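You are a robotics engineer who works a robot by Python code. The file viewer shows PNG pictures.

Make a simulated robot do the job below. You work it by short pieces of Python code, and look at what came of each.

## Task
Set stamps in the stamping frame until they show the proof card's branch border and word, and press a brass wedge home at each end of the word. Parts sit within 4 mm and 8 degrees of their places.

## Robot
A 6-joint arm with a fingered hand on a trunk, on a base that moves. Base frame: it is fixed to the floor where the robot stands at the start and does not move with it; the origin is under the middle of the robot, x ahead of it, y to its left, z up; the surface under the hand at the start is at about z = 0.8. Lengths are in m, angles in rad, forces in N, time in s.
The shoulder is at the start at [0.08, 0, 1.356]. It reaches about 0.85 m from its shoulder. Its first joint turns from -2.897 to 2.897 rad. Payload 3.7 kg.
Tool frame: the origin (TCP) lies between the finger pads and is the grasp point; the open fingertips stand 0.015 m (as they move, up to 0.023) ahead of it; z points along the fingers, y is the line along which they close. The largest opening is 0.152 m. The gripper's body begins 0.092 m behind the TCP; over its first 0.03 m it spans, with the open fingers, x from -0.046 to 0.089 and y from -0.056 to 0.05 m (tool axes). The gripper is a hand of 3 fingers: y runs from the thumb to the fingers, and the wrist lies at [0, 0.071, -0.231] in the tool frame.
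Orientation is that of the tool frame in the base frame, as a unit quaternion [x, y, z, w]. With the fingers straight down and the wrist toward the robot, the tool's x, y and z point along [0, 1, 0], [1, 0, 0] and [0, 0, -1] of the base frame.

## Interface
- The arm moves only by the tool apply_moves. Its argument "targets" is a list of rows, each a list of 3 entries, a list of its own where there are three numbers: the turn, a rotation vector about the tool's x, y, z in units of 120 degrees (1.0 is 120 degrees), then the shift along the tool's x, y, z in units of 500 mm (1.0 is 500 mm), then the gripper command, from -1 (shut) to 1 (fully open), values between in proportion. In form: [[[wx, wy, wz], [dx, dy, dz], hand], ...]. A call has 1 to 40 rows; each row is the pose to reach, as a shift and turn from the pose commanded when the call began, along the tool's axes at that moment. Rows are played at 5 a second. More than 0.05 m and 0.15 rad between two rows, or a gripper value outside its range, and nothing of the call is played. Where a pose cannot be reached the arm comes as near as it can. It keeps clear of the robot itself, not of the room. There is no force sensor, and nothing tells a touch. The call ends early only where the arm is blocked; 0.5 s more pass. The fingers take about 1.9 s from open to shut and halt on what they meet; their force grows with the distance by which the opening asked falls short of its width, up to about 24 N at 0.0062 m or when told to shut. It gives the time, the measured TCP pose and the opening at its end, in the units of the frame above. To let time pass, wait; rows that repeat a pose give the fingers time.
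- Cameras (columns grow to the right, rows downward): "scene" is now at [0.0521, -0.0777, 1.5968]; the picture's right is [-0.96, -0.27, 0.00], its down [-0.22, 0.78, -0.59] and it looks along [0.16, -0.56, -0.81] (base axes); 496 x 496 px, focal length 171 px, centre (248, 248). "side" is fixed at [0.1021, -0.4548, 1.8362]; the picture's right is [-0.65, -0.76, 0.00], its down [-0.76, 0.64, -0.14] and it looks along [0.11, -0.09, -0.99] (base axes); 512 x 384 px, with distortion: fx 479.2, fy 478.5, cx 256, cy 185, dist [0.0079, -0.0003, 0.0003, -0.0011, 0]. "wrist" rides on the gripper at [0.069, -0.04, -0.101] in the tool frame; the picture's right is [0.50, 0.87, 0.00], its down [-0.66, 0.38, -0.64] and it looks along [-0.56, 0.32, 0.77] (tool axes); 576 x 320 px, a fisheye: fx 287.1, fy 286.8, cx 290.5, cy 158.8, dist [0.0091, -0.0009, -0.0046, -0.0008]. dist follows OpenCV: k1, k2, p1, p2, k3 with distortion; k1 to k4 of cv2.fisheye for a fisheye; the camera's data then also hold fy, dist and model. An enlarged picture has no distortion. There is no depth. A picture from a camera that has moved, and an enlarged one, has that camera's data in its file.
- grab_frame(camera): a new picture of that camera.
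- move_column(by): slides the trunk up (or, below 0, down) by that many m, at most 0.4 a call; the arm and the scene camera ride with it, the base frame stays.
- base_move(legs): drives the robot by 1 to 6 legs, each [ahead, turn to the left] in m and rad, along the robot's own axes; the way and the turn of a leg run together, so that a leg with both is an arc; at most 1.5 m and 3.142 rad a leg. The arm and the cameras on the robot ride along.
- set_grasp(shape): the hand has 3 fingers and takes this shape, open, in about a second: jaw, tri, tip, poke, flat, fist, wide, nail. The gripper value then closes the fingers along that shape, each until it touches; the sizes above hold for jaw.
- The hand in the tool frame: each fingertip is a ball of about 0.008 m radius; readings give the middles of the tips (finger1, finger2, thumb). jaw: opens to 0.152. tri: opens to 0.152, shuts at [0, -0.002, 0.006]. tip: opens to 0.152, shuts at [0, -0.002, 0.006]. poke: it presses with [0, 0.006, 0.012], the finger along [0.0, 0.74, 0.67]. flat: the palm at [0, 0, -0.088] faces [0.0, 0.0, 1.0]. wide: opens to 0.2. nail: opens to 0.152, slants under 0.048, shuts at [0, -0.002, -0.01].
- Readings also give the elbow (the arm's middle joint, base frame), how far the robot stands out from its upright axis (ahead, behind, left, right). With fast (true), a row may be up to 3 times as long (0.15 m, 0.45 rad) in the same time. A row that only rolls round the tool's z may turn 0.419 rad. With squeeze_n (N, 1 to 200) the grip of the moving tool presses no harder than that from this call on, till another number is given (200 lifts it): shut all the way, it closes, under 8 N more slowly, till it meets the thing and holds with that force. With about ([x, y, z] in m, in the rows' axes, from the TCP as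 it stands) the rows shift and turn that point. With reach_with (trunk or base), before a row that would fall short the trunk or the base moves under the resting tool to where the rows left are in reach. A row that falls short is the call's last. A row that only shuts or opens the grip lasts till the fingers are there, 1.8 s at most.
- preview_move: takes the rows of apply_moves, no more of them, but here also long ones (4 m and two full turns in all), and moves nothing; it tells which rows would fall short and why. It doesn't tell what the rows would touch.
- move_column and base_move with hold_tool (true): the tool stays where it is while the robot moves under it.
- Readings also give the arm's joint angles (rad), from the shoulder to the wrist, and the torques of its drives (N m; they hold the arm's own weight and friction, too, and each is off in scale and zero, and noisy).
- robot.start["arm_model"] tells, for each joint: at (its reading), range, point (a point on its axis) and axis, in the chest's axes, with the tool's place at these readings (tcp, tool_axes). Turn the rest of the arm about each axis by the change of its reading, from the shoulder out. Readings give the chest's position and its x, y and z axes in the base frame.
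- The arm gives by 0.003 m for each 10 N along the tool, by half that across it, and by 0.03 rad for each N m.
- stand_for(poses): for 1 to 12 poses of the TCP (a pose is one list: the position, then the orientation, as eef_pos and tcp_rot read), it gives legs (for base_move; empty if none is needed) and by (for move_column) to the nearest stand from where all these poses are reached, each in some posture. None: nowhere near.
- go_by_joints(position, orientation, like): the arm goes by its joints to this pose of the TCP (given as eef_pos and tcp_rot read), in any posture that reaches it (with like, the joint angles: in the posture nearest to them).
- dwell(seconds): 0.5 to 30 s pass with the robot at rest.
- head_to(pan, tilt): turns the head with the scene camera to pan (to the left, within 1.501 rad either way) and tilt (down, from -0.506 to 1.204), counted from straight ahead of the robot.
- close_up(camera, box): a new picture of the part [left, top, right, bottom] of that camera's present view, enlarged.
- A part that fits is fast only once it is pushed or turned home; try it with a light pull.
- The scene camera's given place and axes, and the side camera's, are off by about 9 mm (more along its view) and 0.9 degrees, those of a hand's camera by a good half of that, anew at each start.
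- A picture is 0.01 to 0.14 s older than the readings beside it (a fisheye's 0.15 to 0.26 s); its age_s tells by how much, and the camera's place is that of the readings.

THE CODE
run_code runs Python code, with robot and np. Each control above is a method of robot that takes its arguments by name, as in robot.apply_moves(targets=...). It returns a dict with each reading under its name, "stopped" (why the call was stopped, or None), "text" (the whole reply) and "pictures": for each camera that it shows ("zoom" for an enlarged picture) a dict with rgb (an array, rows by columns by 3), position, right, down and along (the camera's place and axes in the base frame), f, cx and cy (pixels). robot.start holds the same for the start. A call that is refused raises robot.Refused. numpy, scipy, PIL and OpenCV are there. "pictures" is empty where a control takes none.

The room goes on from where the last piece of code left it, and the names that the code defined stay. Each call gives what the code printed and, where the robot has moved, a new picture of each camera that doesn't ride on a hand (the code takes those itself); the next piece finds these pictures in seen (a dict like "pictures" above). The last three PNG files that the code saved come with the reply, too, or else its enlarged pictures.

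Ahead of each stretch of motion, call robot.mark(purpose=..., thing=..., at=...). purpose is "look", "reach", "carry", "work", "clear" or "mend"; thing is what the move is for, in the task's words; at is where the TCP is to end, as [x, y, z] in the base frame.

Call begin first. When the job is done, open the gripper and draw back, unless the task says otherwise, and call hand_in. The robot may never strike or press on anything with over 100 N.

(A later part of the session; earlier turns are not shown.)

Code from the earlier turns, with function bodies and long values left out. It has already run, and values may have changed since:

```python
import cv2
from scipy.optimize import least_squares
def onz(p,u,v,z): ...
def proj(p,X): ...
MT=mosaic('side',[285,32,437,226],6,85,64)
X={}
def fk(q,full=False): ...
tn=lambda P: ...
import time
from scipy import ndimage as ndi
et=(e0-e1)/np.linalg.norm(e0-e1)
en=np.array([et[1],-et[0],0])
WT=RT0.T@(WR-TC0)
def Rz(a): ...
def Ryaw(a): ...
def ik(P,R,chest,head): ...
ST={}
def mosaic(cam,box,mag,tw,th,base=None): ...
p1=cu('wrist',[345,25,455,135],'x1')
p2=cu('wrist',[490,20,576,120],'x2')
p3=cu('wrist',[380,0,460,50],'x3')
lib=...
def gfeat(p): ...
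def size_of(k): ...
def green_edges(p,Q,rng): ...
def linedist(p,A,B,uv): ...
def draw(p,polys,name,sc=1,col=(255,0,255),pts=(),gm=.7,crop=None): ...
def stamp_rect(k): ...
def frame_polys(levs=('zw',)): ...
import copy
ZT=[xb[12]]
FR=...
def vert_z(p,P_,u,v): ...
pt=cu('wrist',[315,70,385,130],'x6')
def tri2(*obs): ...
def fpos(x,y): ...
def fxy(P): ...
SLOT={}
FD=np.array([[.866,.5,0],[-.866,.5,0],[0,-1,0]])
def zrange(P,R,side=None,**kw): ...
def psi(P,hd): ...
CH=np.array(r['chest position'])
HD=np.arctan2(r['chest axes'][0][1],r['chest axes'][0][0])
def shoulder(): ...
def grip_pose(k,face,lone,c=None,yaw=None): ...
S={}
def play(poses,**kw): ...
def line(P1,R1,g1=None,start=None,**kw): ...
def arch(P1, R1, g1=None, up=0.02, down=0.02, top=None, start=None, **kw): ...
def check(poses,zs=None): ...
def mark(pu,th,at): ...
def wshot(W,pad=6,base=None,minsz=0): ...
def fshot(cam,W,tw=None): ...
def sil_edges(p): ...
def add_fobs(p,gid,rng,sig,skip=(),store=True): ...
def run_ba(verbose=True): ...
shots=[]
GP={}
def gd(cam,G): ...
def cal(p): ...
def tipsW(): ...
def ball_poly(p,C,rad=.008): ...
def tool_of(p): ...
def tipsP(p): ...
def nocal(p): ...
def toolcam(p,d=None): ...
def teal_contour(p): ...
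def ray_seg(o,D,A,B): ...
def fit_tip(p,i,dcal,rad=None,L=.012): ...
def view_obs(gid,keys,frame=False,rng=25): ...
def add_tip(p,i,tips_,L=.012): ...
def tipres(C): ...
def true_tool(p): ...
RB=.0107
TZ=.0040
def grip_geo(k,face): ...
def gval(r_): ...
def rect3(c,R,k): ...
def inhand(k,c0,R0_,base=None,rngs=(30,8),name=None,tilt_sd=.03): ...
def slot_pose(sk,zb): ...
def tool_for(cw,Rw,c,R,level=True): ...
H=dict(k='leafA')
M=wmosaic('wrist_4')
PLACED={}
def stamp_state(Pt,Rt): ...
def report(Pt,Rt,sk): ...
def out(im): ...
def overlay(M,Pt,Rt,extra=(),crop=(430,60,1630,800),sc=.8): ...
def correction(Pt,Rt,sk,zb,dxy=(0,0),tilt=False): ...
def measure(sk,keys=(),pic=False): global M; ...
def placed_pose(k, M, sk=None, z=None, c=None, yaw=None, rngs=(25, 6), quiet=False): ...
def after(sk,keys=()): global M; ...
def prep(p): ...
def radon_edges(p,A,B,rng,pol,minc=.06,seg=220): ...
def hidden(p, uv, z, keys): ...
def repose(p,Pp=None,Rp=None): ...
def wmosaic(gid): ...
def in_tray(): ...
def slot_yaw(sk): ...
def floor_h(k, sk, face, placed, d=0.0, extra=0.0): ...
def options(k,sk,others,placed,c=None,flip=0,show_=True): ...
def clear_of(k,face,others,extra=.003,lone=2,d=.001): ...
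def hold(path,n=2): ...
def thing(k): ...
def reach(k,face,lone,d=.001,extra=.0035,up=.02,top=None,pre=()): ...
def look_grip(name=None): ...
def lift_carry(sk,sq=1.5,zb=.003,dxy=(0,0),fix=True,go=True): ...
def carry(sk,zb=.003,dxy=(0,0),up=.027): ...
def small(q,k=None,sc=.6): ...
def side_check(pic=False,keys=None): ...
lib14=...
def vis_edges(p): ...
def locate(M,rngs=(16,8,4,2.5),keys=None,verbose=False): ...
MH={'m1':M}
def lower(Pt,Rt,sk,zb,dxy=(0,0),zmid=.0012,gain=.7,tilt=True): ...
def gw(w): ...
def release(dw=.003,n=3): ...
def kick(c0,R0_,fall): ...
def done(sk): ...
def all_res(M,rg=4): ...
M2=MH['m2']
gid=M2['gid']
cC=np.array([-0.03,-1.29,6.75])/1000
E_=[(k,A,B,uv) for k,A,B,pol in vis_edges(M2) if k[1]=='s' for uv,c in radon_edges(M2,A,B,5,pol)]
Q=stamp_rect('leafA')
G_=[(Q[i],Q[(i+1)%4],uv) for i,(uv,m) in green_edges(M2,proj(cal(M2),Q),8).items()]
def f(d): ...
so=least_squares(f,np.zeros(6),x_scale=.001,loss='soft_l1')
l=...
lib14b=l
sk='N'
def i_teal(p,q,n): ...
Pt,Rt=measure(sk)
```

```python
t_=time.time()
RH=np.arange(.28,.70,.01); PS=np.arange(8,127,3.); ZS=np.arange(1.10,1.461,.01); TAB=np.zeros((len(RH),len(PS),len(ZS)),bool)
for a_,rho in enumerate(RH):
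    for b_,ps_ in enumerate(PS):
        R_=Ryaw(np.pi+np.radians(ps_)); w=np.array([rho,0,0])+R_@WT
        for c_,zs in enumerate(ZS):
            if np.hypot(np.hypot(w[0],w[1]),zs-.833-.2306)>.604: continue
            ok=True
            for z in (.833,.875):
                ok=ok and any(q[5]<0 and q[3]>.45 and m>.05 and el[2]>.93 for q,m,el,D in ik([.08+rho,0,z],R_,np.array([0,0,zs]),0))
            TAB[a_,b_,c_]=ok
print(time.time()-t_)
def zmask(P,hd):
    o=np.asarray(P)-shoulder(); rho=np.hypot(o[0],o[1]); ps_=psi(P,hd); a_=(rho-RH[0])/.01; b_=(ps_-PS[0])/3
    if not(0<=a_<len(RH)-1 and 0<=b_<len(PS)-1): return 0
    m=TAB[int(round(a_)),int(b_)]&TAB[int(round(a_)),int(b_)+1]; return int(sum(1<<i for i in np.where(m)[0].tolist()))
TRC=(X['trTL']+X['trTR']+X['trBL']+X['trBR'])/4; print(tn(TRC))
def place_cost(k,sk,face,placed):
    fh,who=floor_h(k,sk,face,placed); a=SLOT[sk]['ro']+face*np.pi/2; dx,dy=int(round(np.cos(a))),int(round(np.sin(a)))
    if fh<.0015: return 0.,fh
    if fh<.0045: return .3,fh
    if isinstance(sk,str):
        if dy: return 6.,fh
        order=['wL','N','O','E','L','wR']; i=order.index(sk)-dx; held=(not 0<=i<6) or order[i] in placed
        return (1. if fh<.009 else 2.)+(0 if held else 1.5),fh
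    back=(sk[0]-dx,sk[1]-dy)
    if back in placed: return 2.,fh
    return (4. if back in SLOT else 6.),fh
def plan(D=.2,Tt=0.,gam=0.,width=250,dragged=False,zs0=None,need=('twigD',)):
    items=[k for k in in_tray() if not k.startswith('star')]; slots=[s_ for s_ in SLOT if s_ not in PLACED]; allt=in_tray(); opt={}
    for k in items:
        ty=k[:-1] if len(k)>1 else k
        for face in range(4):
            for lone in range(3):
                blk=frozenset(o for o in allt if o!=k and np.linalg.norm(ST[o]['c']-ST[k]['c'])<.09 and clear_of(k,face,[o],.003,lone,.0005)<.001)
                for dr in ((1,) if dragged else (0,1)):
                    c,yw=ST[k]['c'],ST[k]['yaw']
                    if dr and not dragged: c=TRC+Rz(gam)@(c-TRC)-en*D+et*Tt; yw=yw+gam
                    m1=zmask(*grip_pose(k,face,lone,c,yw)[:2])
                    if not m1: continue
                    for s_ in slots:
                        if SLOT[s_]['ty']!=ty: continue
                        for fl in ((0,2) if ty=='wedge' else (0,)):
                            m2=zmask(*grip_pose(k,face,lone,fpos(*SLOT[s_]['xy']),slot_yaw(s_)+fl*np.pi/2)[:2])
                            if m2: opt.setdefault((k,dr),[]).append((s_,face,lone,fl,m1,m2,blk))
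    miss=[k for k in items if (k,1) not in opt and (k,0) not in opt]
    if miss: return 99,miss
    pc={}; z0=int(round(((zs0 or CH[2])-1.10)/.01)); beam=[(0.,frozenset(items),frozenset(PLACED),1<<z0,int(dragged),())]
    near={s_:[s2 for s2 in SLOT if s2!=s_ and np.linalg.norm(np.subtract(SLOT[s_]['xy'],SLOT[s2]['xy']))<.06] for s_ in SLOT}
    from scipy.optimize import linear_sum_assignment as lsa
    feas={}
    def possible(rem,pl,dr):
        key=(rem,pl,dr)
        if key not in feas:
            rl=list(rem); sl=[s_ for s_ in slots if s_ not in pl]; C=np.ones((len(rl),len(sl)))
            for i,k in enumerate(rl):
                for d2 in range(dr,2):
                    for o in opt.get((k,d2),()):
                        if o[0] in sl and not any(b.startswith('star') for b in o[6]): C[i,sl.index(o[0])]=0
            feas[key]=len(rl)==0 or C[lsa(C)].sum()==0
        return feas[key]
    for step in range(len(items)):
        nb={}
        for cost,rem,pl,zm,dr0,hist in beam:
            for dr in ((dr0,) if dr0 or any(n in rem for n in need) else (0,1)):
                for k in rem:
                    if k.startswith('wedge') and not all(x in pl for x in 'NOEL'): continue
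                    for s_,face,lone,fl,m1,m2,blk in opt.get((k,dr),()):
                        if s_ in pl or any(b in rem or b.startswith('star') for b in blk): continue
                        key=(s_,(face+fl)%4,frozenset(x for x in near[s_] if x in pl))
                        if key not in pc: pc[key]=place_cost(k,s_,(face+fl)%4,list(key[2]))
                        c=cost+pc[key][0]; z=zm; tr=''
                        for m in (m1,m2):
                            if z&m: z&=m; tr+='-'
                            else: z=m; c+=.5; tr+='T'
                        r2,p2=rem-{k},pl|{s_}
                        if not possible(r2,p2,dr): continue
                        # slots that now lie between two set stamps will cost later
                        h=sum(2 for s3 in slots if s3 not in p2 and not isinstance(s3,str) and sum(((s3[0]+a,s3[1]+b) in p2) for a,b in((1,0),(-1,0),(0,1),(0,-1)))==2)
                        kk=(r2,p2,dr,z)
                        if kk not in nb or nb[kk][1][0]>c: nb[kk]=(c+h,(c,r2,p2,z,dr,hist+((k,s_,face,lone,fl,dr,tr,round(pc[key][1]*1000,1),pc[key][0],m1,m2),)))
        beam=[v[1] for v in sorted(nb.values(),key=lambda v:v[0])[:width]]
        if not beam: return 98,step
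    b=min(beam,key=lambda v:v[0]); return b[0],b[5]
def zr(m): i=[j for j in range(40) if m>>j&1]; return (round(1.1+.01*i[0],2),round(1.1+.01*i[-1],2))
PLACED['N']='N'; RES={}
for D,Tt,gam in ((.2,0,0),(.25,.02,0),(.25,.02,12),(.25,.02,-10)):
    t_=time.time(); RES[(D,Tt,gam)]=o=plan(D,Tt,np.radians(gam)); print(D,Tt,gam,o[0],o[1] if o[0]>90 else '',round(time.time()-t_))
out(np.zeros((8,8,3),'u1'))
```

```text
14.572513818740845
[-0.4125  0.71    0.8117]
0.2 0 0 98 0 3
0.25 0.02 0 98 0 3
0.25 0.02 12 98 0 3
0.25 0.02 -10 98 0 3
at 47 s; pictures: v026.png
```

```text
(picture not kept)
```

```python
def listopts(D,Tt,gam,keys):
    for k in keys:
        ty=k[:-1] if len(k)>1 else k; c=TRC+Rz(gam)@(ST[k]['c']-TRC)-en*D+et*Tt; yw=ST[k]['yaw']+gam; o=[]
        for face in range(4):
            for lone in range(3):
                P_,h_,_=grip_pose(k,face,lone,c,yw); m1=zmask(P_,h_)
                if not m1: continue
                blk=[o_ for o_ in in_tray() if o_!=k and np.linalg.norm(ST[o_]['c']-ST[k]['c'])<.09 and clear_of(k,face,[o_],.003,lone,.0005)<.001]
                sl=[(s_,int(psi(*grip_pose(k,face,lone,fpos(*SLOT[s_]['xy']),slot_yaw(s_)+fl*np.pi)[:2]))) for s_ in SLOT if SLOT[s_]['ty']==ty and s_ not in PLACED for fl in ((0,1) if ty=='wedge' else (0,)) if zmask(*grip_pose(k,face,lone,fpos(*SLOT[s_]['xy']),slot_yaw(s_)+fl*np.pi)[:2])]
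                o.append(f"f{face}l{lone} psi{int(psi(P_,h_))} {blk} {sl}")
        print(k,round(np.linalg.norm((c-shoulder())[:2]),3)); [print('    ',x) for x in o]
listopts(.25,.02,0,[k for k in in_tray() if not k.startswith('star')]); out(np.zeros((8,8,3),'u1'))
```

```text
E 0.524
     f0l0 psi102 [] [('E', 58)]
     f1l2 psi72 [] [('E', 28)]
     f2l1 psi42 [] []
     f3l0 psi12 ['berryA'] []
berryA 0.507
     f0l1 psi102 [] [((2, -0.5), 95)]
     f1l0 psi72 ['berryB'] [((2, -0.5), 65)]
     f2l2 psi43 ['berryB'] [((2, -0.5), 35)]
     f3l1 psi13 [] [((0, 1.5), 85)]
twigA 0.61
     f2l0 psi63 ['star2'] [((1, -1.5), 64), ((-1, -1.5), 56)]
     f3l2 psi33 ['star2'] [((1, -1.5), 34), ((-1, -1.5), 27)]
berryB 0.451
     f0l1 psi103 ['berryA'] [((2, -0.5), 95)]
     f1l0 psi73 [] [((2, -0.5), 65)]
     f2l2 psi44 [] [((2, -0.5), 35)]
     f3l1 psi14 ['berryA'] [((0, 1.5), 85)]
berryC 0.461
     f0l2 psi34 ['twigB'] [((0, -1.5), 121), ((-2, 0.5), 19)]
     f2l1 psi93 ['wedge2'] [((-2, 0.5), 79)]
     f3l0 psi63 ['twigB'] [((-2, 0.5), 49)]
cornA 0.538
     f1l1 psi90 ['star2', 'L', 'twigC'] [((-2, -1.5), 82)]
     f2l0 psi60 ['star2', 'L'] [((-2, -1.5), 52)]
     f3l2 psi30 ['wedge2'] [((-2, -1.5), 23)]
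twigB 0.411
     f0l1 psi115 ['berryC', 'cornB'] []
     f1l0 psi86 ['berryC'] []
     f2l2 psi56 [] [((-1, 1.5), 112)]
     f3l1 psi26 ['cornB'] [((-1, 1.5), 81), ((1, 1.5), 88)]
L 0.569
     f0l0 psi79 [] [('L', 60)]
     f1l2 psi49 ['cornA'] [('L', 30)]
     f2l1 psi19 ['cornA'] []
twigC 0.475
     f0l2 psi44 [] [((1, -1.5), 124), ((-1, -1.5), 117)]
     f1l1 psi14 ['berryD'] [((1, -1.5), 94), ((-1, -1.5), 86)]
     f2l1 psi103 [] []
     f3l0 psi73 [] []
cornB 0.403
     f0l1 psi120 [] [((2, -1.5), 97)]
     f1l0 psi90 ['twigB'] [((2, -1.5), 67)]
     f2l2 psi61 ['twigB'] [((2, -1.5), 38)]
     f3l1 psi31 [] [((2, 1.5), 91), ((2, -1.5), 8)]
cornD 0.528
     f0l0 psi72 ['berryD'] [((2, 1.5), 61)]
     f1l2 psi43 ['berryD'] [((2, 1.5), 31)]
     f2l1 psi13 ['O'] []
     f3l1 psi102 [] [((2, 1.5), 91), ((2, -1.5), 8)]
berryD 0.471
     f0l1 psi25 [] [((2, -0.5), 95)]
     f1l1 psi114 ['cornD'] [((0, -1.5), 90)]
     f2l0 psi85 ['twigC'] [((0, -1.5), 60)]
     f3l2 psi55 [] [((0, -1.5), 31)]
leafB 0.326
     f0l1 psi62 [] [((2, 0.5), 93)]
     f1l0 psi31 [] [((2, 0.5), 63)]
     f3l2 psi93 [] []
O 0.515
     f0l0 psi72 ['cornD'] [('O', 56)]
     f1l2 psi42 [] [('O', 26)]
     f2l1 psi12 [] []
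     f3l1 psi102 [] [('O', 87)]
twigD 0.45
     f0l0 psi108 [] [((-1, 1.5), 51), ((1, 1.5), 58)]
     f1l2 psi79 [] [((-1, 1.5), 22), ((1, 1.5), 28)]
     f2l1 psi49 [] []
     f3l0 psi18 [] []
wedge2 0.498
     f0l1 psi71 ['cornA'] []
     f1l0 psi42 ['berryC'] []
     f2l2 psi11 ['berryC', 'twigC'] [('wL', 114)]
     f3l2 psi100 [] [('wL', 23), ('wR', 31)]
wedge1 0.564
     f0l1 psi81 [] []
     f1l0 psi51 [] []
     f2l2 psi21 [] [('wL', 114)]
at 47 s; pictures: v027.png
```

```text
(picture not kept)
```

```python
for face in range(4): print(face,[(round(clear_of('twigA',face,['star1','star2'],.002,l,0.)*1000,1),int(psi(*grip_pose('twigA',face,l,ST['twigA']['c']-en*.25+et*.02)[:2]))) for l in range(3)])
import inspect
def mkplan(thr):
    global CLR; CLR=thr
_clear=clear_of
def clear_plan(k,face,o,extra,lone,d): return _clear(k,face,o,.002,lone,0.)+(.0025 if o[0].startswith('star') else .0005)
clear_of=clear_plan; RES={}
for D,Tt,gam in ((.2,.02,0),(.23,.03,0),(.26,.02,0),(.22,.02,-10),(.26,.02,-10),(.26,.02,-20),(.22,.02,10)):
    t_=time.time(); RES[(D,Tt,gam)]=o=plan(D,Tt,np.radians(gam)); print(D,Tt,gam,o[0],o[1] if o[0]>90 else '',round(time.time()-t_))
clear_of=_clear
best=min(RES,key=lambda k:RES[k][0]); print(best)
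if RES[best][0]<90:
    for h in RES[best][1]: print(h[:9],zr(h[9]),zr(h[10]))
out(np.zeros((8,8,3),'u1'))
```

```text
0 [(np.float64(-1.2), -116), (np.float64(-1.2), 3), (np.float64(0.3), 123)]
1 [(np.float64(2.5), -26), (np.float64(4.3), 93), (np.float64(2.5), -146)]
2 [(np.float64(-3.1), 63), (np.float64(-1.9), -176), (np.float64(-3.1), -56)]
3 [(np.float64(-7.2), 153), (np.float64(-7.2), -86), (np.float64(-7.2), 33)]
0.2 0.02 0 98 0 3
0.23 0.03 0 98 0 3
0.26 0.02 0 98 0 3
0.22 0.02 -10 98 0 3
0.26 0.02 -10 98 0 3
0.26 0.02 -20 99 ['wedge1'] 3
0.22 0.02 10 98 0 3
(0.2, 0.02, 0)
at 47 s; pictures: v028.png
```

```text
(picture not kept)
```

```python
from scipy.optimize import linear_sum_assignment as lsa
def infeas(D,Tt,gam):
    items=[k for k in in_tray() if not k.startswith('star')]; slots=[s_ for s_ in SLOT if s_ not in PLACED]; C=np.ones((len(items),len(slots)))
    for i,k in enumerate(items):
        ty=k[:-1] if len(k)>1 else k
        for face in range(4):
            for lone in range(3):
                if (k,face,lone) not in SB_: SB_[(k,face,lone)]=clear_of(k,face,['star1','star2'],.002,lone,0.)
                if SB_[(k,face,lone)]<-.0015: continue
                if not(zmask(*grip_pose(k,face,lone,TRC+Rz(gam)@(ST[k]['c']-TRC)-en*D+et*Tt,ST[k]['yaw']+gam)[:2]) or zmask(*grip_pose(k,face,lone)[:2])): continue
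                for j,s_ in enumerate(slots):
                    if SLOT[s_]['ty']==ty:
                        for fl in ((0,1) if ty=='wedge' else (0,)):
                            key=(k,face,lone,s_,fl)
                            if key not in M2_: M2_[key]=zmask(*grip_pose(k,face,lone,fpos(*SLOT[s_]['xy']),slot_yaw(s_)+fl*np.pi)[:2])
                            if M2_[key]: C[i,j]=0
    a,b=lsa(C); return [items[i] for i,j in zip(a,b) if C[i,j]]
SB_={};M2_={}
from functools import lru_cache
_gg=grip_geo; _gc={}
def grip_geo(k,face):
    key=(size_of(k),face%2)
    if key not in _gc: _gc[key]=_gg(k,face)
    return _gc[key]
for D in (.2,.23,.26,.29):
    print(D,[(g_,infeas(D,.02,np.radians(g_))) for g_ in (-10,-5,0,5,10,15,20)])
out(np.zeros((8,8,3),'u1'))
```

```text
0.2 [(-10, ['twigA', 'berryB']), (-5, ['twigA', 'berryB']), (0, ['twigA']), (5, ['twigA']), (10, ['twigA']), (15, ['twigA', 'wedge1']), (20, ['twigA', 'wedge1'])]
0.23 [(-10, ['twigA', 'berryB']), (-5, ['twigA', 'berryB']), (0, ['twigA']), (5, ['twigA']), (10, ['twigA']), (15, ['twigA']), (20, ['twigA', 'wedge1'])]
0.26 [(-10, ['twigA', 'berryB']), (-5, ['twigA']), (0, ['twigA']), (5, ['twigA']), (10, ['twigA']), (15, ['twigA']), (20, ['twigA'])]
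0.29 [(-10, ['berryB']), (-5, []), (0, ['twigA']), (5, ['twigA']), (10, ['twigA']), (15, ['twigA']), (20, ['twigA'])]
at 47 s; pictures: v029.png
```

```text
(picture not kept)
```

```python
def clear_plan(k,face,o,extra,lone,d): return _clear(k,face,o,.002,lone,0.)+(.0045 if o[0].startswith('star') else .0005)
clear_of=clear_plan; RES={}
for D,Tt,gam in ((.2,.02,0),(.23,.03,0),(.26,.02,0),(.26,.02,-5),(.22,.02,10),(.25,.02,10),(.27,.02,20)):
    t_=time.time(); RES[(D,Tt,gam)]=o=plan(D,Tt,np.radians(gam)); print(D,Tt,gam,o[0],o[1] if o[0]>90 else '',round(time.time()-t_))
clear_of=_clear
for best in sorted(RES,key=lambda k:RES[k][0])[:2]:
    print(best)
    if RES[best][0]<90:
        for h in RES[best][1]: print(*h[:9],zr(h[9]),zr(h[10]))
out(np.zeros((8,8,3),'u1'))
```

```text
0.2 0.02 0 98 0 1
0.23 0.03 0 31.9  4
0.26 0.02 0 31.9  3
0.26 0.02 -5 30.4  3
0.22 0.02 10 31.2  2
0.25 0.02 10 31.2  3
0.27 0.02 20 31.7  3
(0.26, 0.02, -5)
twigD (1, 1.5) 1 2 0 0 T- -0.3 0.0 (1.1, 1.3) (1.19, 1.45)
berryD (0, -1.5) 3 2 0 1 -- -0.3 0.0 (1.22, 1.46) (1.25, 1.46)
cornD (2, 1.5) 0 0 0 1 -- 2.9 0.3 (1.19, 1.41) (1.15, 1.4)
O O 0 0 0 1 -- 7.8 1.0 (1.21, 1.42) (1.22, 1.46)
E E 0 0 0 1 -- 7.8 1.0 (1.27, 1.31) (1.22, 1.46)
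L L 0 0 0 1 -- 7.8 1.0 (1.13, 1.31) (1.21, 1.46)
berryB (2, -0.5) 2 2 0 1 -- -0.3 0.0 (1.23, 1.46) (1.22, 1.46)
leafB (2, 0.5) 0 1 0 1 -- 10.7 2.0 (1.29, 1.46) (1.28, 1.36)
cornA (-2, -1.5) 1 1 0 1 -T 2.9 0.3 (1.24, 1.34) (1.34, 1.46)
twigC (-1, -1.5) 0 2 0 1 -- 10.7 2.0 (1.23, 1.46) (1.44, 1.46)
cornB (2, -1.5) 0 1 0 1 -T 2.9 0.3 (1.44, 1.46) (1.34, 1.43)
wedge1 wL 2 2 0 1 -- 10.7 2.0 (1.15, 1.41) (1.4, 1.42)
berryA (0, 1.5) 3 1 0 1 -T 10.3 6.0 (1.41, 1.46) (1.25, 1.38)
twigA (1, -1.5) 2 0 0 1 -- 10.7 2.0 (1.1, 1.26) (1.25, 1.46)
twigB (-1, 1.5) 2 2 0 1 -T 10.7 2.0 (1.25, 1.46) (1.35, 1.36)
berryC (-2, 0.5) 0 2 0 1 -- 10.7 2.0 (1.23, 1.46) (1.24, 1.46)
wedge2 wR 3 2 2 1 -- 10.7 6.0 (1.32, 1.39) (1.21, 1.46)
(0.22, 0.02, 10)
twigD (-1, 1.5) 0 0 0 0 T- 2.9 0.3 (1.12, 1.23) (1.2, 1.46)
berryD (0, -1.5) 3 2 0 0 -T -0.3 0.0 (1.1, 1.24) (1.25, 1.46)
cornB (2, -1.5) 3 1 0 1 -- -0.3 0.0 (1.25, 1.46) (1.42, 1.46)
berryB (2, -0.5) 2 2 0 1 -- 2.9 0.3 (1.23, 1.46) (1.22, 1.46)
twigC (1, -1.5) 0 2 0 1 -- 10.7 2.0 (1.2, 1.46) (1.42, 1.42)
twigB (1, 1.5) 3 1 0 1 -T -0.3 0.0 (1.25, 1.46) (1.25, 1.36)
berryC (-2, 0.5) 0 2 0 1 -- 10.7 2.0 (1.22, 1.46) (1.24, 1.46)
leafB (2, 0.5) 2 2 0 1 -- 2.9 0.3 (1.32, 1.46) (1.2, 1.46)
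cornD (2, 1.5) 1 2 0 1 -- 10.3 2.0 (1.12, 1.37) (1.18, 1.44)
O O 0 0 0 1 -- 7.8 1.0 (1.17, 1.32) (1.22, 1.46)
E E 0 0 0 1 -- 7.8 1.0 (1.32, 1.33) (1.22, 1.46)
L L 0 0 0 1 TT 10.7 2.0 (1.1, 1.19) (1.21, 1.46)
cornA (-2, -1.5) 1 1 0 1 -T 2.9 0.3 (1.21, 1.24) (1.34, 1.46)
wedge1 wL 2 2 0 1 -- 10.7 2.0 (1.15, 1.4) (1.4, 1.42)
twigA (-1, -1.5) 2 0 0 1 TT 10.7 2.0 (1.1, 1.12) (1.25, 1.46)
berryA (0, 1.5) 3 1 0 1 -- 10.3 6.0 (1.2, 1.46) (1.25, 1.38)
wedge2 wR 3 2 2 1 -- 10.7 6.0 (1.32, 1.33) (1.21, 1.46)
at 47 s; pictures: v030.png
```

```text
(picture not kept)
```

```python
_pc=place_cost
def place_cost(k,sk,face,placed):
    c,fh=_pc(k,sk,face,placed)
    return (min(c,2.5) if k.startswith('wedge') else c),fh
clear_of=clear_plan; RES={}
for D,Tt,gam in ((.24,.02,0),(.26,.02,0),(.28,.02,0),(.26,.02,-5),(.26,.02,5),(.24,.03,10),(.27,.02,15)):
    RES[(D,Tt,gam)]=o=plan(D,Tt,np.radians(gam),need=(),width=600); print(D,Tt,gam,o[0],o[1] if o[0]>90 else '')
clear_of=_clear
for best in sorted(RES,key=lambda k:RES[k][0])[:2]:
    print(best)
    for h in RES[best][1]: print(*h[:9],zr(h[9]),zr(h[10]))
out(np.zeros((8,8,3),'u1'))
```

```text
0.24 0.02 0 21.700000000000003 
0.26 0.02 0 21.700000000000003 
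0.28 0.02 0 21.7 
0.26 0.02 -5 26.7 
0.26 0.02 5 21.7 
0.24 0.03 10 22.2 
0.27 0.02 15 26.200000000000003 
(0.28, 0.02, 0)
berryD (0, -1.5) 3 2 0 1 -- -0.3 0.0 (1.22, 1.46) (1.25, 1.46)
berryA (0, 1.5) 3 1 0 1 -- -0.3 0.0 (1.22, 1.46) (1.25, 1.38)
twigB (-1, 1.5) 2 2 0 1 -- 10.7 2.0 (1.27, 1.46) (1.35, 1.36)
berryC (-2, 0.5) 0 2 0 1 -- 10.7 2.0 (1.24, 1.46) (1.24, 1.46)
twigD (1, 1.5) 0 0 0 1 T- 2.9 0.3 (1.4, 1.43) (1.16, 1.41)
cornD (2, 1.5) 0 0 0 1 -- 2.9 0.3 (1.22, 1.4) (1.15, 1.4)
O O 0 0 0 1 -- 7.8 1.0 (1.23, 1.41) (1.22, 1.46)
E E 0 0 0 1 T- 7.8 1.0 (1.34, 1.37) (1.22, 1.46)
cornB (2, -1.5) 2 2 0 1 -- -0.3 0.0 (1.29, 1.46) (1.23, 1.46)
L L 0 0 0 1 T- 7.8 1.0 (1.18, 1.32) (1.21, 1.46)
berryB (2, -0.5) 2 2 0 1 -- 2.9 0.3 (1.24, 1.46) (1.22, 1.46)
twigA (1, -1.5) 2 0 0 1 -- 10.7 2.0 (1.1, 1.26) (1.25, 1.46)
leafB (2, 0.5) 0 1 0 1 T- 10.7 2.0 (1.32, 1.46) (1.28, 1.36)
wedge2 wR 3 2 2 1 -- 10.7 2.5 (1.34, 1.39) (1.21, 1.46)
cornA (-2, -1.5) 1 1 0 1 -- 2.9 0.3 (1.27, 1.35) (1.34, 1.46)
twigC (-1, -1.5) 0 2 0 1 -T 10.7 2.0 (1.22, 1.46) (1.44, 1.46)
wedge1 wL 2 2 0 1 T- 10.7 2.0 (1.17, 1.43) (1.4, 1.42)
(0.26, 0.02, 5)
berryD (0, -1.5) 3 2 0 1 -- -0.3 0.0 (1.21, 1.46) (1.25, 1.46)
berryA (0, 1.5) 3 1 0 1 -- -0.3 0.0 (1.22, 1.46) (1.25, 1.38)
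twigB (-1, 1.5) 2 2 0 1 -- 10.7 2.0 (1.27, 1.46) (1.35, 1.36)
twigD (1, 1.5) 0 0 0 1 T- 2.9 0.3 (1.39, 1.4) (1.16, 1.41)
cornD (2, 1.5) 0 0 0 1 T- 2.9 0.3 (1.2, 1.36) (1.15, 1.4)
O O 0 0 0 1 -- 7.8 1.0 (1.22, 1.38) (1.22, 1.46)
E E 0 0 0 1 -- 7.8 1.0 (1.33, 1.35) (1.22, 1.46)
cornB (2, -1.5) 2 2 0 1 -- -0.3 0.0 (1.29, 1.46) (1.23, 1.46)
L L 0 0 0 1 T- 7.8 1.0 (1.17, 1.28) (1.21, 1.46)
berryB (2, -0.5) 2 2 0 1 -- 2.9 0.3 (1.24, 1.46) (1.22, 1.46)
berryC (-2, 0.5) 0 2 0 1 -- 10.7 2.0 (1.23, 1.46) (1.24, 1.46)
cornA (-2, -1.5) 1 1 0 1 -T 2.9 0.3 (1.25, 1.3) (1.34, 1.46)
leafB (2, 0.5) 2 2 0 1 -- 10.7 2.0 (1.32, 1.46) (1.2, 1.46)
twigC (1, -1.5) 0 2 0 1 -- 10.7 2.0 (1.21, 1.46) (1.42, 1.42)
wedge1 wL 2 2 0 1 -- 10.7 2.0 (1.17, 1.43) (1.4, 1.42)
twigA (-1, -1.5) 2 0 0 1 TT 10.7 2.0 (1.1, 1.23) (1.25, 1.46)
wedge2 wR 3 2 2 1 -- 10.7 2.5 (1.34, 1.37) (1.21, 1.46)
at 47 s; pictures: v031.png
```

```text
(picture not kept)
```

```python
for p in shots: p['gid']='wrist_2'
for p in (p1,p2,p3,pt): p['gid']='wrist_1'
pa_=fshot('side',[X['trBL']+[-.02,-.02,0]],50); pb_=fshot('scene',[X['trBL']+[-.02,-.02,0]],20); pa_['gid']='side_0'
pc_=shots[2]
ims=[cv2.resize(draw(p,[],None,1.,gm=.7),(int(576*p['rgb'].shape[1]/p['rgb'].shape[0]),576),interpolation=cv2.INTER_CUBIC) for p in (pa_,pb_,pc_)]
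out(np.hstack(ims)); print([i.shape for i in ims])
```

```text
[(576, 768, 3), (576, 576, 3), (576, 576, 3)]
at 47 s; pictures: v032.png
```

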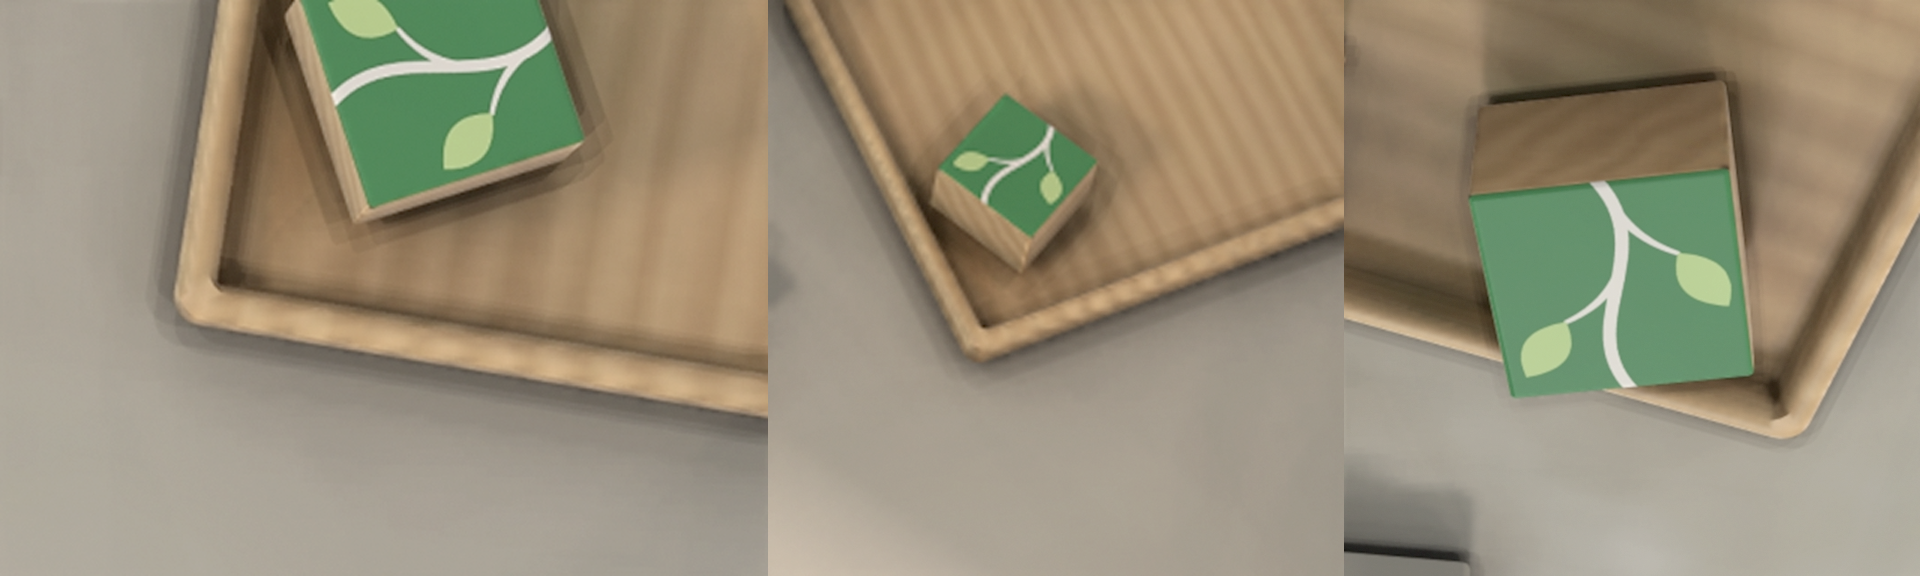

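```python
Pc_,e=tri2((pa_,217/1.5,286/1.5),(pb_,217*496/576,329*496/576),(pc_,439,418)); print(Pc_,tn(Pc_),e, 'floor crease',vert_z(pc_,Pc_,430,383))
MT['gid']='side_0'
print('outer',tn(onz(cal(pa_),175/1.5,318/1.5,.812)),tn(onz(cal(pa_),760/1.5,415/1.5,.812)),'inner',tn(onz(cal(pa_),760/1.5,372/1.5,.815)))
for uv in ((45,1010),(742,1122),(859,160),(191,58)): print(tn(onz(cal(MT),*uv,.813)))
for k in ('twigD','leafB','berryD','O'): print(k,[tn(c)[:2] for c in stamp_rect(k)])
out(np.zeros((8,8,3),'u1'))
```

```text
[ 0.1267 -0.5952  0.8133] [-0.2928  0.5335  0.8133] [array([-1.2,  0.7]), array([ 0.4, -0.6]), array([-0.5, -0.7])] floor crease (np.float64(0.8054559566805338), np.float64(0.8286220347130152))
outer [-0.2878  0.5286  0.812 ] [-0.37    0.5279  0.812 ] inner [-0.3688  0.5335  0.815 ]
[-0.2879  0.5288  0.813 ]
[-0.5374  0.5279  0.813 ]
[-0.5396  0.8883  0.813 ]
[-0.2898  0.8885  0.813 ]
twigD [array([-0.4342,  0.5739]), array([-0.4652,  0.5767]), array([-0.4681,  0.5456]), array([-0.437 ,  0.5428])]
leafB [array([-0.3387,  0.5594]), array([-0.3108,  0.5455]), array([-0.2969,  0.5735]), array([-0.3248,  0.5874])]
berryD [array([-0.4614,  0.6084]), array([-0.4307,  0.6141]), array([-0.4364,  0.6448]), array([-0.4671,  0.6391])]
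O [array([-0.5111,  0.6003]), array([-0.5253,  0.592 ]), array([-0.5122,  0.5698]), array([-0.498 ,  0.5782])]
at 47 s; pictures: v033.png
```

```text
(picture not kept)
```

```python
def letgo(dw=.007,n=2,sq=1):
    w=S['r']['grip_width']; mark('clear',thing(H['k']),S['Pc']+[0,0,.02]); play([(S['Pc'],S['Rc'],gw(w+dw))]*n,squeeze_n=sq)
c0,R0_=H['c'].copy(),H['R'].copy(); letgo(.009,3); kick(c0,R0_,.001); done('N')
hdT=np.arctan2(-en[1],-en[0]); rT=.020
Ph=et*(-.393)+en*(.5335+.0097+rT/2+.003)+[0,0,.8084+.0012+RB+TZ]
path=hold(arch(Ph,Ryaw(hdT),gval(rT),up=.02,down=.03,top=ZT[0]+.06,v1=.003,acc=.010),3); check(path)
Pe=Ph-en*.27+et*.02; print(zrange(Ph,Ryaw(hdT),1),zrange(Pe,Ryaw(hdT),1),psi(Ph,hdT),psi(Pe,hdT))
mark('reach','tray with the stamps',Ph); play(path,squeeze_n=20)
M=wmosaic('wrist_t1')
def locate_stamps(M,keys,rngs=(20,6)):
    gid=M['gid']
    for rg in rngs:
        E_=[(k,i,uv) for k in keys if ((stamp_rect(k)-cal(M)['position'])@cal(M)['along']).min()>.03 for i,(uv,m) in green_edges(M,proj(cal(M),stamp_rect(k)),rg).items()]
        def f(d):
            GP[gid]=d; pc=cal(M); return np.r_[np.concatenate([linedist(pc,stamp_rect(k)[i],stamp_rect(k)[(i+1)%4],uv)/.6 for k,i,uv in E_]),d[:3]/.001,d[3:]/.002]
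        so=least_squares(f,GP[gid].copy(),x_scale=.001,loss='soft_l1'); f(so.x)
    Pt,Rt=true_tool(M); print(len(E_),'edges, med',np.median(np.abs(so.fun[:-6])).round(2),'tool-cmd mm',((Pt-S['Pc'])*1000).round(2)); return Pt,Rt
Pt,Rt=locate_stamps(M,[k for k in in_tray() if not k.startswith('wedge')]); out(draw(M,[stamp_rect(k) for k in in_tray()],None,.5,crop=(200,0,1900,1020)))
```

```text
t 49.0 P [ 0.3326 -0.5332  0.8386] err mm [ 0.2  0.6 -0.3] rot err deg [-0.12  0.07 -0.19] q [ 0.017  0.456  0.     1.258  0.714 -1.731  1.587] zs 1.3581 w 0.0269 tip r [22.2 21.9 23.2] z [5.5 5.7 7.2]
in hand N 4 edges rms 0.12 c mm [1.55 0.   4.43] tilt deg [ 0.91 -0.77] dyaw -0.28
moved in frame axes mm [ 0.07  0.53 -1.11]
rows 18 margin 0.200 q4 0.83 elbow z 1.068 step 0.12
(1.15, 1.39) (1.29, 1.45) 46.60203268240055 74.70781306156654
t 52.7 P [ 0.066  -0.679   0.8238] err mm [ 0.3 -1.1 -0.5] rot err deg [-0.21 -0.08  0.08] q [ 0.553  0.656  0.     0.843  0.609 -1.107  2.053] zs 1.3581 w 0.0191 tip r [17.8 16.9 18.1] z [6.1 6.7 6. ]
13 edges, med 0.31 tool-cmd mm [-0.34 -0.37 -1.21]
at 53 s; pictures: scene, side, v034.png
```

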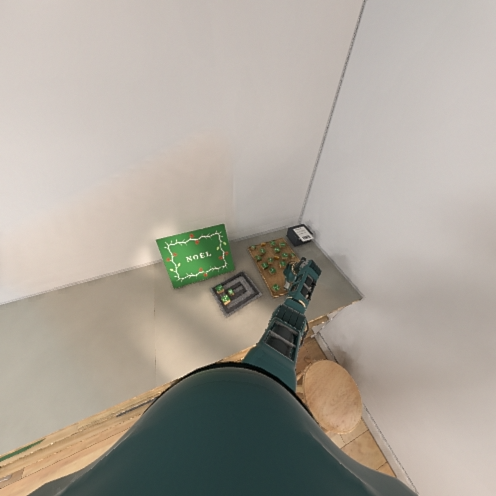

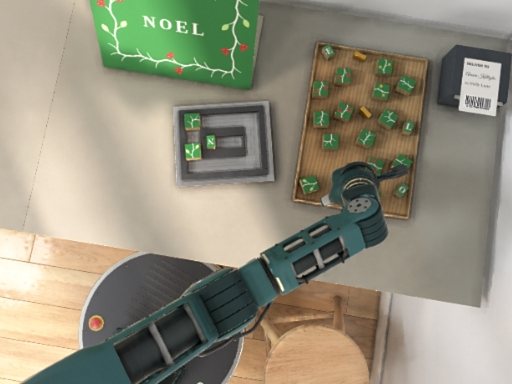

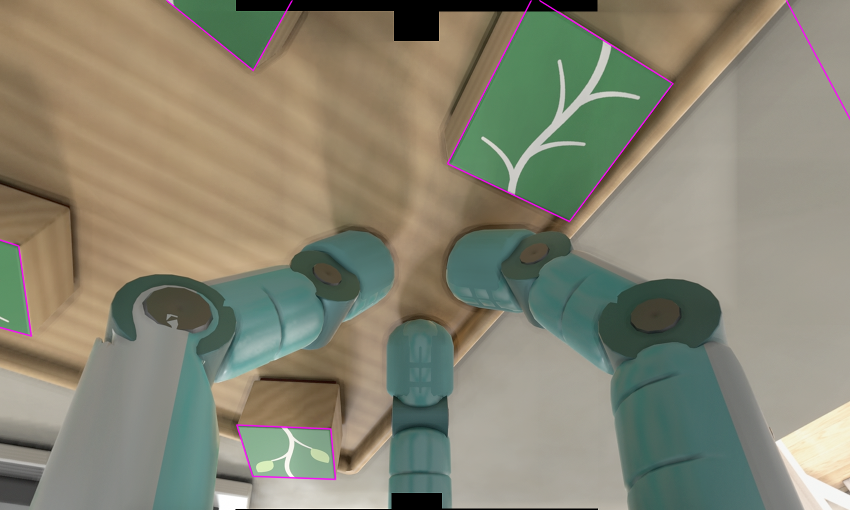

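```python
def side_stamps(keys,shift=np.zeros(3),box=(285,32,437,226),rngs=(20,4),p=None):
    p=p or mosaic('side',list(box),6,85,64); p['gid']='side_0'; o={}
    for k in keys:
        r_=placed_pose(k,p,c=ST[k]['c']+shift,yaw=ST[k]['yaw'],z=.00005,rngs=rngs,quiet=True)
        if r_: o[k]=(r_[0],np.arctan2(r_[1][1,0],r_[1][0,0]))
    return o,p
tq0=np.array(S['r']['joint torques'])
P1=S['Pc']-en*.0085+[0,0,.0005]; mark('work','tray with the stamps',Ph-en*.263+et*.02)
play(hold(line(P1,S['Rc'],v=.003,v0=.002,v1=.002,acc=.001),2)); print(np.array(S['r']['joint torques'])-tq0)
o,p=side_stamps(['E','star1','twigA','berryA'],box=(300,35,430,105))
for k,(c,yw) in o.items(): print(k,(tn(c-ST[k]['c'])*1000).round(2))
out(np.zeros((8,8,3),'u1'))
```

```text
t 54.0 P [ 0.0606 -0.672   0.8258] err mm [ 0.5 -0.6  1. ] rot err deg [-0.21 -0.08  0.08] q [ 0.567  0.627  0.     0.901  0.606 -1.138  2.059] zs 1.3581 w 0.0191 tip r [17.8 16.9 18.1] z [6.1 6.7 6. ]
[ 1.21 -0.06 -0.13 -0.66 -0.33 -0.39 -0.01]
E [ 0.01 -0.05  0.  ]
star1 [-0.02 -0.    0.  ]
twigA [-0.    0.02  0.  ]
berryA [ 0.02 -0.02  0.  ]
at 54 s; pictures: scene, side, v035.png
```

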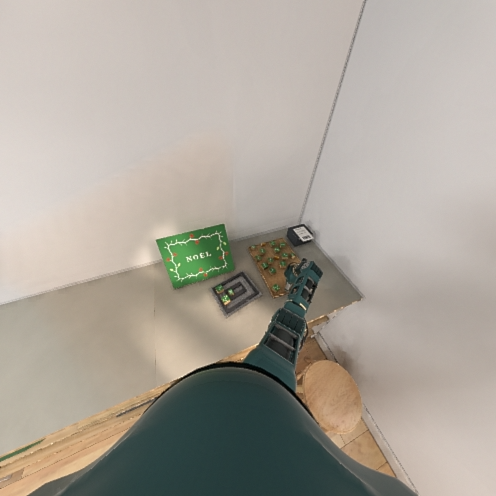

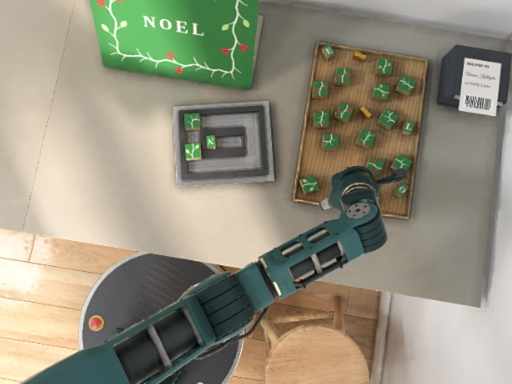

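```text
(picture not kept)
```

```python
M=wmosaic('wrist_t2'); Pt,Rt=locate_stamps(M,[k for k in in_tray() if not k.startswith('wedge')]); print(tn(Pt))
cs=[Pt+Rt@(FD[i]*.02+[0,0,TZ]) for i in range(3)]; print([tn(c) for c in cs])
rim_=[np.array([et*t_+en*n_+[0,0,.8145] for t_ in (-.293,-.47)]) for n_ in (.5335,.5283)]
out(draw(M,rim_+[ball_poly(M,c,RB) for c in cs],None,1.,crop=(700,300,1500,950)))
p=fshot('scene',[Pt],25); out(draw(p,[],None,1.2))
```

```text
11 edges, med 0.24 tool-cmd mm [ 0.39 -0.19 -0.23]
[-0.3928  0.5481  0.8246]
[array([-0.4102,  0.5381,  0.8206]), array([-0.3755,  0.5381,  0.8205]), array([-0.3928,  0.5681,  0.8206])]
at 54 s; pictures: v036.png, v037.png
```

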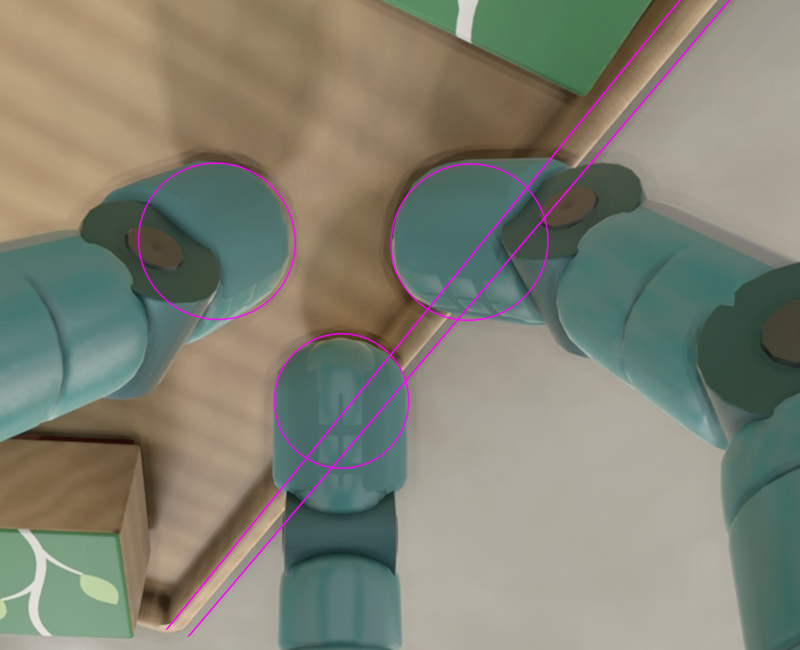

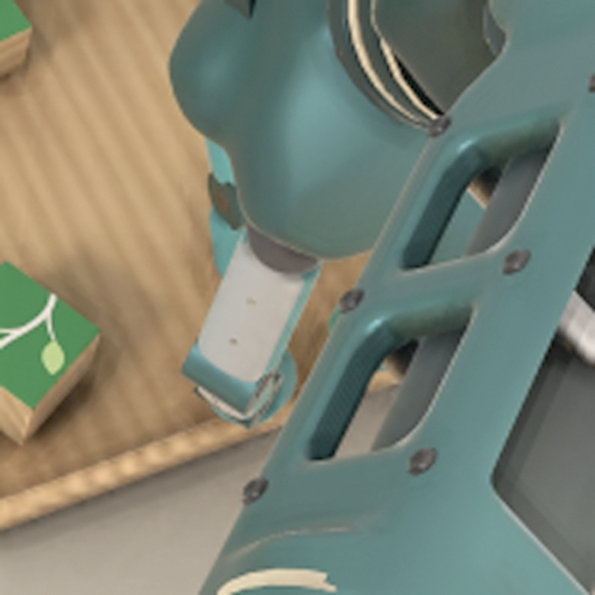

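```python
Pb=S['Pc']+en*.003+[0,0,-.0024]; P1=Pb-en*.0055
mark('work','tray with the stamps',Ph-en*.263+et*.02)
play(hold([(S['Pc']+en*.003,S['Rc'],S['g']),(Pb,S['Rc'],S['g'])]+line(P1,S['Rc'],start=(Pb,S['Rc'],S['g']),v=.002,v0=.002,v1=.002,acc=.001),2)); tq1=np.array(S['r']['joint torques']); print(tq1-tq0,S['r']['fingertips'])
def wrench(dtq):
    p,R,pts,axs=fk(S['q'],True); J=np.array([np.cross(a,p-x) for a,x in zip(axs,pts)]); F=np.linalg.lstsq(J,np.delete(dtq,2),rcond=None)[0]; return tn(Rz(HD)@F)
print('force by the hand (t,n,z)',wrench(tq1-tq0))
o,p=side_stamps(['E','star1','twigA','berryA'],box=(300,35,430,105))
for k,(c,yw) in o.items(): print(k,(tn(c-ST[k]['c'])*1000).round(2))
M=wmosaic('wrist_t3'); Pt,Rt=locate_stamps(M,[k for k in in_tray() if not k.startswith('wedge')]); print(tn(Pt))
cs=[Pt+Rt@(FD[i]*.02+[0,0,TZ]) for i in range(3)]; out(draw(M,[ball_poly(M,c,RB) for c in cs],None,.8,crop=(700,300,1500,950)))
```

```text
t 55.5 P [ 0.0594 -0.6712  0.8217] err mm [ 0.9 -1.7 -0.7] rot err deg [-0.21 -0.08  0.08] q [ 0.569  0.628  0.     0.888  0.611 -1.131  2.051] zs 1.3581 w 0.019 tip r [17.8 16.9 18.1] z [6.1 6.7 6. ]
[ 1.15 -0.2   0.34 -0.43 -0.44 -0.45 -0.03] [[0.015, 0.0095, 0.0061], [-0.0147, 0.0084, 0.0067], [0.001, -0.0181, 0.006]]
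force by the hand (t,n,z) [ 0.4503 -3.3355  1.6845]
E [ 0.17 -1.96 -0.  ]
star1 [ 0.18 -1.83  0.  ]
twigA [ 0.16 -1.8   0.  ]
berryA [ 0.16 -1.92 -0.  ]
12 edges, med 0.24 tool-cmd mm [ 2.79 -3.   -0.86]
[-0.3929  0.5493  0.8215]
at 56 s; pictures: scene, side, v038.png
```

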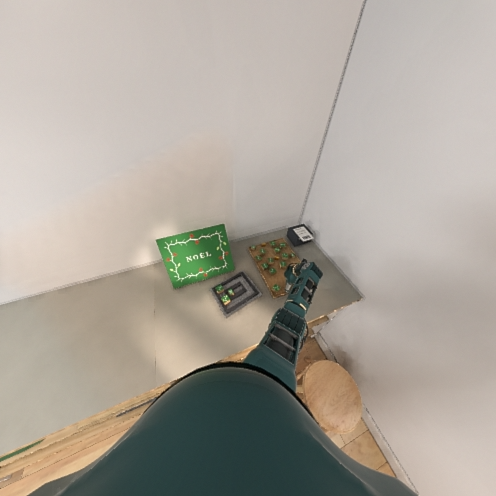

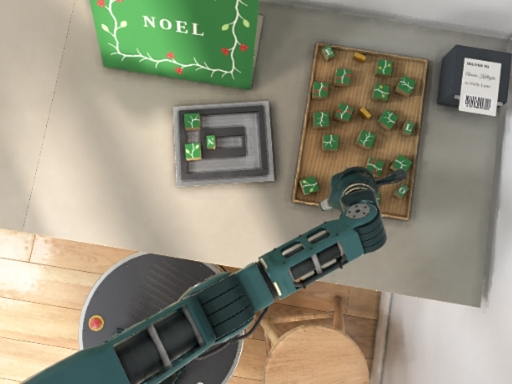

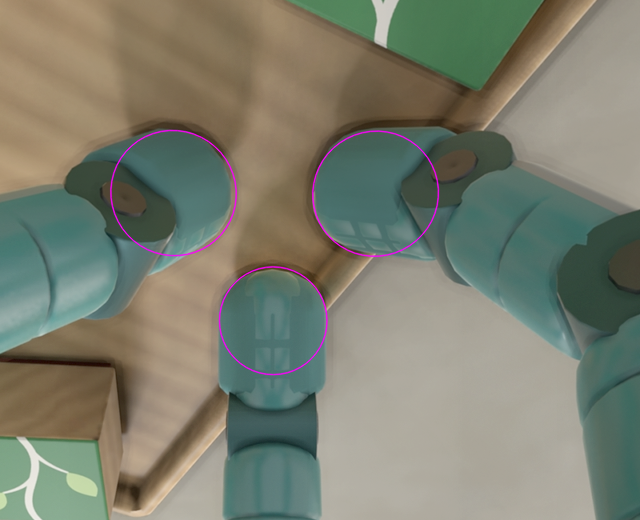

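```python
TRAY0={k:copy.deepcopy(ST[k]) for k in in_tray()}; PT0=S['Pc'].copy()
P1=S['Pc']-en*.128+et*.012+[0,0,.0004]
path=hold(line(P1,S['Rc'],v=.011,v0=.002,v1=.002,acc=.0015),2); assert check(path); play(path); print(wrench(np.array(S['r']['joint torques'])-tq0))
def tray_fit(keys,shift,ang=0.,box=(270,60,437,300),pic=False):
    # rigid move of the tray's stamps since TRAY0, from the fixed camera
    p=mosaic('side',list(box),6,85,64); p['gid']='side_0'; pc=cal(p); gfeat(p)
    def poses(x): return {k:(TRC+Rz(x[2])@(TRAY0[k]['c']-TRC)+[x[0],x[1],0],TRAY0[k]['yaw']+x[2]) for k in keys}
    gm=cv2.GaussianBlur((p['gf']>15).astype('f4'),(0,0),12); best=None
    for dt in np.arange(-.03,.031,.004):
        for dn_ in np.arange(-.03,.031,.004):
            for da in np.radians(np.arange(-9,9.1,1.5)):
                x=np.r_[(shift+et*dt+en*dn_)[:2],ang+da]; uv=proj(pc,np.array([c for c,y in poses(x).values()])); sc=ndi.map_coordinates(gm,[uv[:,1],uv[:,0]],order=1).sum()
                if best is None or sc>best[0]: best=(sc,x)
    x=best[1]; o={}
    for k,(c,y) in poses(x).items():
        r_=placed_pose(k,p,c=c,yaw=y,z=.00005,rngs=(16,8,4),quiet=True)
        if r_ and len(green_edges(p,proj(pc,rect3(*r_,k)),3))>=3: o[k]=(r_[0],np.arctan2(r_[1][1,0],r_[1][0,0]))
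    so=least_squares(lambda x:np.concatenate([(poses(x)[k][0]-o[k][0])[:2] for k in o])*1000,x,loss='soft_l1',f_scale=.3); x=so.x
    print('tray moved (t,n) mm',(tn(np.r_[x[:2],0])*1000).round(1)[:2],'turn %.2f deg'%np.degrees(x[2]),'seen',len(o),'max slip mm %.2f'%np.abs(so.fun).max())
    for k in TRAY0:
        if not ST[k].get('moved'): ST[k].update(c=TRC+Rz(x[2])@(TRAY0[k]['c']-TRC)+[x[0],x[1],0],yaw=TRAY0[k]['yaw']+x[2])
    for k in o: ST[k].update(c=o[k][0],yaw=o[k][1])
    return x,p
x,p=tray_fit([k for k in in_tray() if not k.startswith('wedge')],-en*.13+et*.006,box=(280,90,430,220)); out(np.zeros((8,8,3),'u1'))
```

```text
rows 19 margin 0.573 q4 0.90 elbow z 1.050 step 0.04
t 59.6 P [-0.015  -0.5649  0.8217] err mm [ 1.  -0.1 -1.1] rot err deg [-0.21 -0.08  0.08] q [ 0.805  0.347  0.     1.372  0.644 -1.433  1.974] zs 1.3581 w 0.0192 tip r [17.8 19.  18.1] z [6.1 5.9 6. ]
[ 3.1147 -5.8066 -0.4411]
few edges L
few edges cornD
few edges berryD
few edges leafB
few edges O
few edges twigD
tray moved (t,n) mm [  14.9 -129.9] turn -0.01 deg seen 4 max slip mm 7.04
at 60 s; pictures: scene, side, v039.png
```

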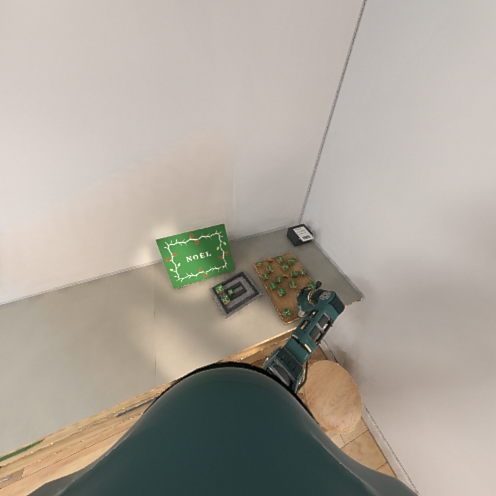

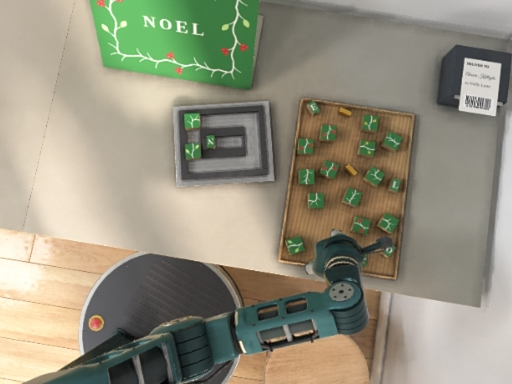

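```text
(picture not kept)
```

```python
P1=S['Pc']-en*.134+et*.013+[0,0,.0003]
path=hold(line(P1,S['Rc'],v=.011,v0=.002,v1=.002,acc=.0015),2); assert check(path); play(path)
def tray_fit(keys,shift,ang=0.,box=(270,60,437,300),p=None):
    p=p or mosaic('side',list(box),6,85,64); p['gid']='side_0'; pc=cal(p); gfeat(p)
    def poses(x): return {k:(TRC+Rz(x[2])@(TRAY0[k]['c']-TRC)+[x[0],x[1],0],TRAY0[k]['yaw']+x[2]) for k in keys}
    gm=cv2.GaussianBlur(ndi.binary_fill_holes(cv2.morphologyEx((p['gf']>15).astype('u1'),cv2.MORPH_CLOSE,np.ones((11,11),'u1'))).astype('f4'),(0,0),25)
    def sc(x): uv=proj(pc,np.array([c for c,y in poses(x).values()])); return -ndi.map_coordinates(gm,[uv[:,1],uv[:,0]],order=1).sum()
    from scipy.optimize import minimize
    x=min([minimize(lambda y:sc(y*[.01,.01,.05]),np.r_[(shift+et*a+en*b)[:2],ang]/[.01,.01,.05],method='Nelder-Mead') for a in (-.01,.01) for b in (-.01,.01)],key=lambda s_:s_.fun).x*[.01,.01,.05]; o={}
    for it in range(2):
        for k,(c,y) in poses(x).items():
            r_=placed_pose(k,p,c=c,yaw=y,z=.00005,rngs=(12,6,4),quiet=True)
            if r_ and len(green_edges(p,proj(pc,rect3(*r_,k)),3))>=3: o[k]=(r_[0],np.arctan2(r_[1][1,0],r_[1][0,0]))
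        so=least_squares(lambda x:np.concatenate([(poses(x)[k][0]-o[k][0])[:2] for k in o])*1000,x,loss='soft_l1',f_scale=.3); x=so.x
    print('tray moved (t,n) mm',(tn(np.r_[x[:2],0])*1000).round(1)[:2],'turn %.2f deg'%np.degrees(x[2]),'seen',len(o),'max slip mm %.2f'%np.abs(so.fun).max())
    for k in TRAY0:
        if not ST[k].get('moved'): ST[k].update(c=TRC+Rz(x[2])@(TRAY0[k]['c']-TRC)+[x[0],x[1],0],yaw=TRAY0[k]['yaw']+x[2])
    for k in o: ST[k].update(c=o[k][0],yaw=o[k][1])
    return x,p
TX,p=tray_fit([k for k in in_tray() if not k.startswith('wedge')],-en*.264+et*.027,box=(255,148,410,345)); out(draw(p,[stamp_rect(k) for k in in_tray()],None,.7))
```

```text
rows 20 margin 0.320 q4 1.37 elbow z 1.032 step 0.03
t 63.9 P [-0.0935 -0.455   0.8228] err mm [ 0.2 -0.2 -0.3] rot err deg [-0.32 -0.12  0.08] q [ 1.131  0.209  0.     1.578  0.707 -1.686  1.768] zs 1.3581 w 0.0188 tip r [17.8 17.  18.1] z [6.1 6.  6. ]
tray moved (t,n) mm [  24.8 -263.2] turn -0.01 deg seen 17 max slip mm 0.42
at 64 s; pictures: scene, side, v040.png
```

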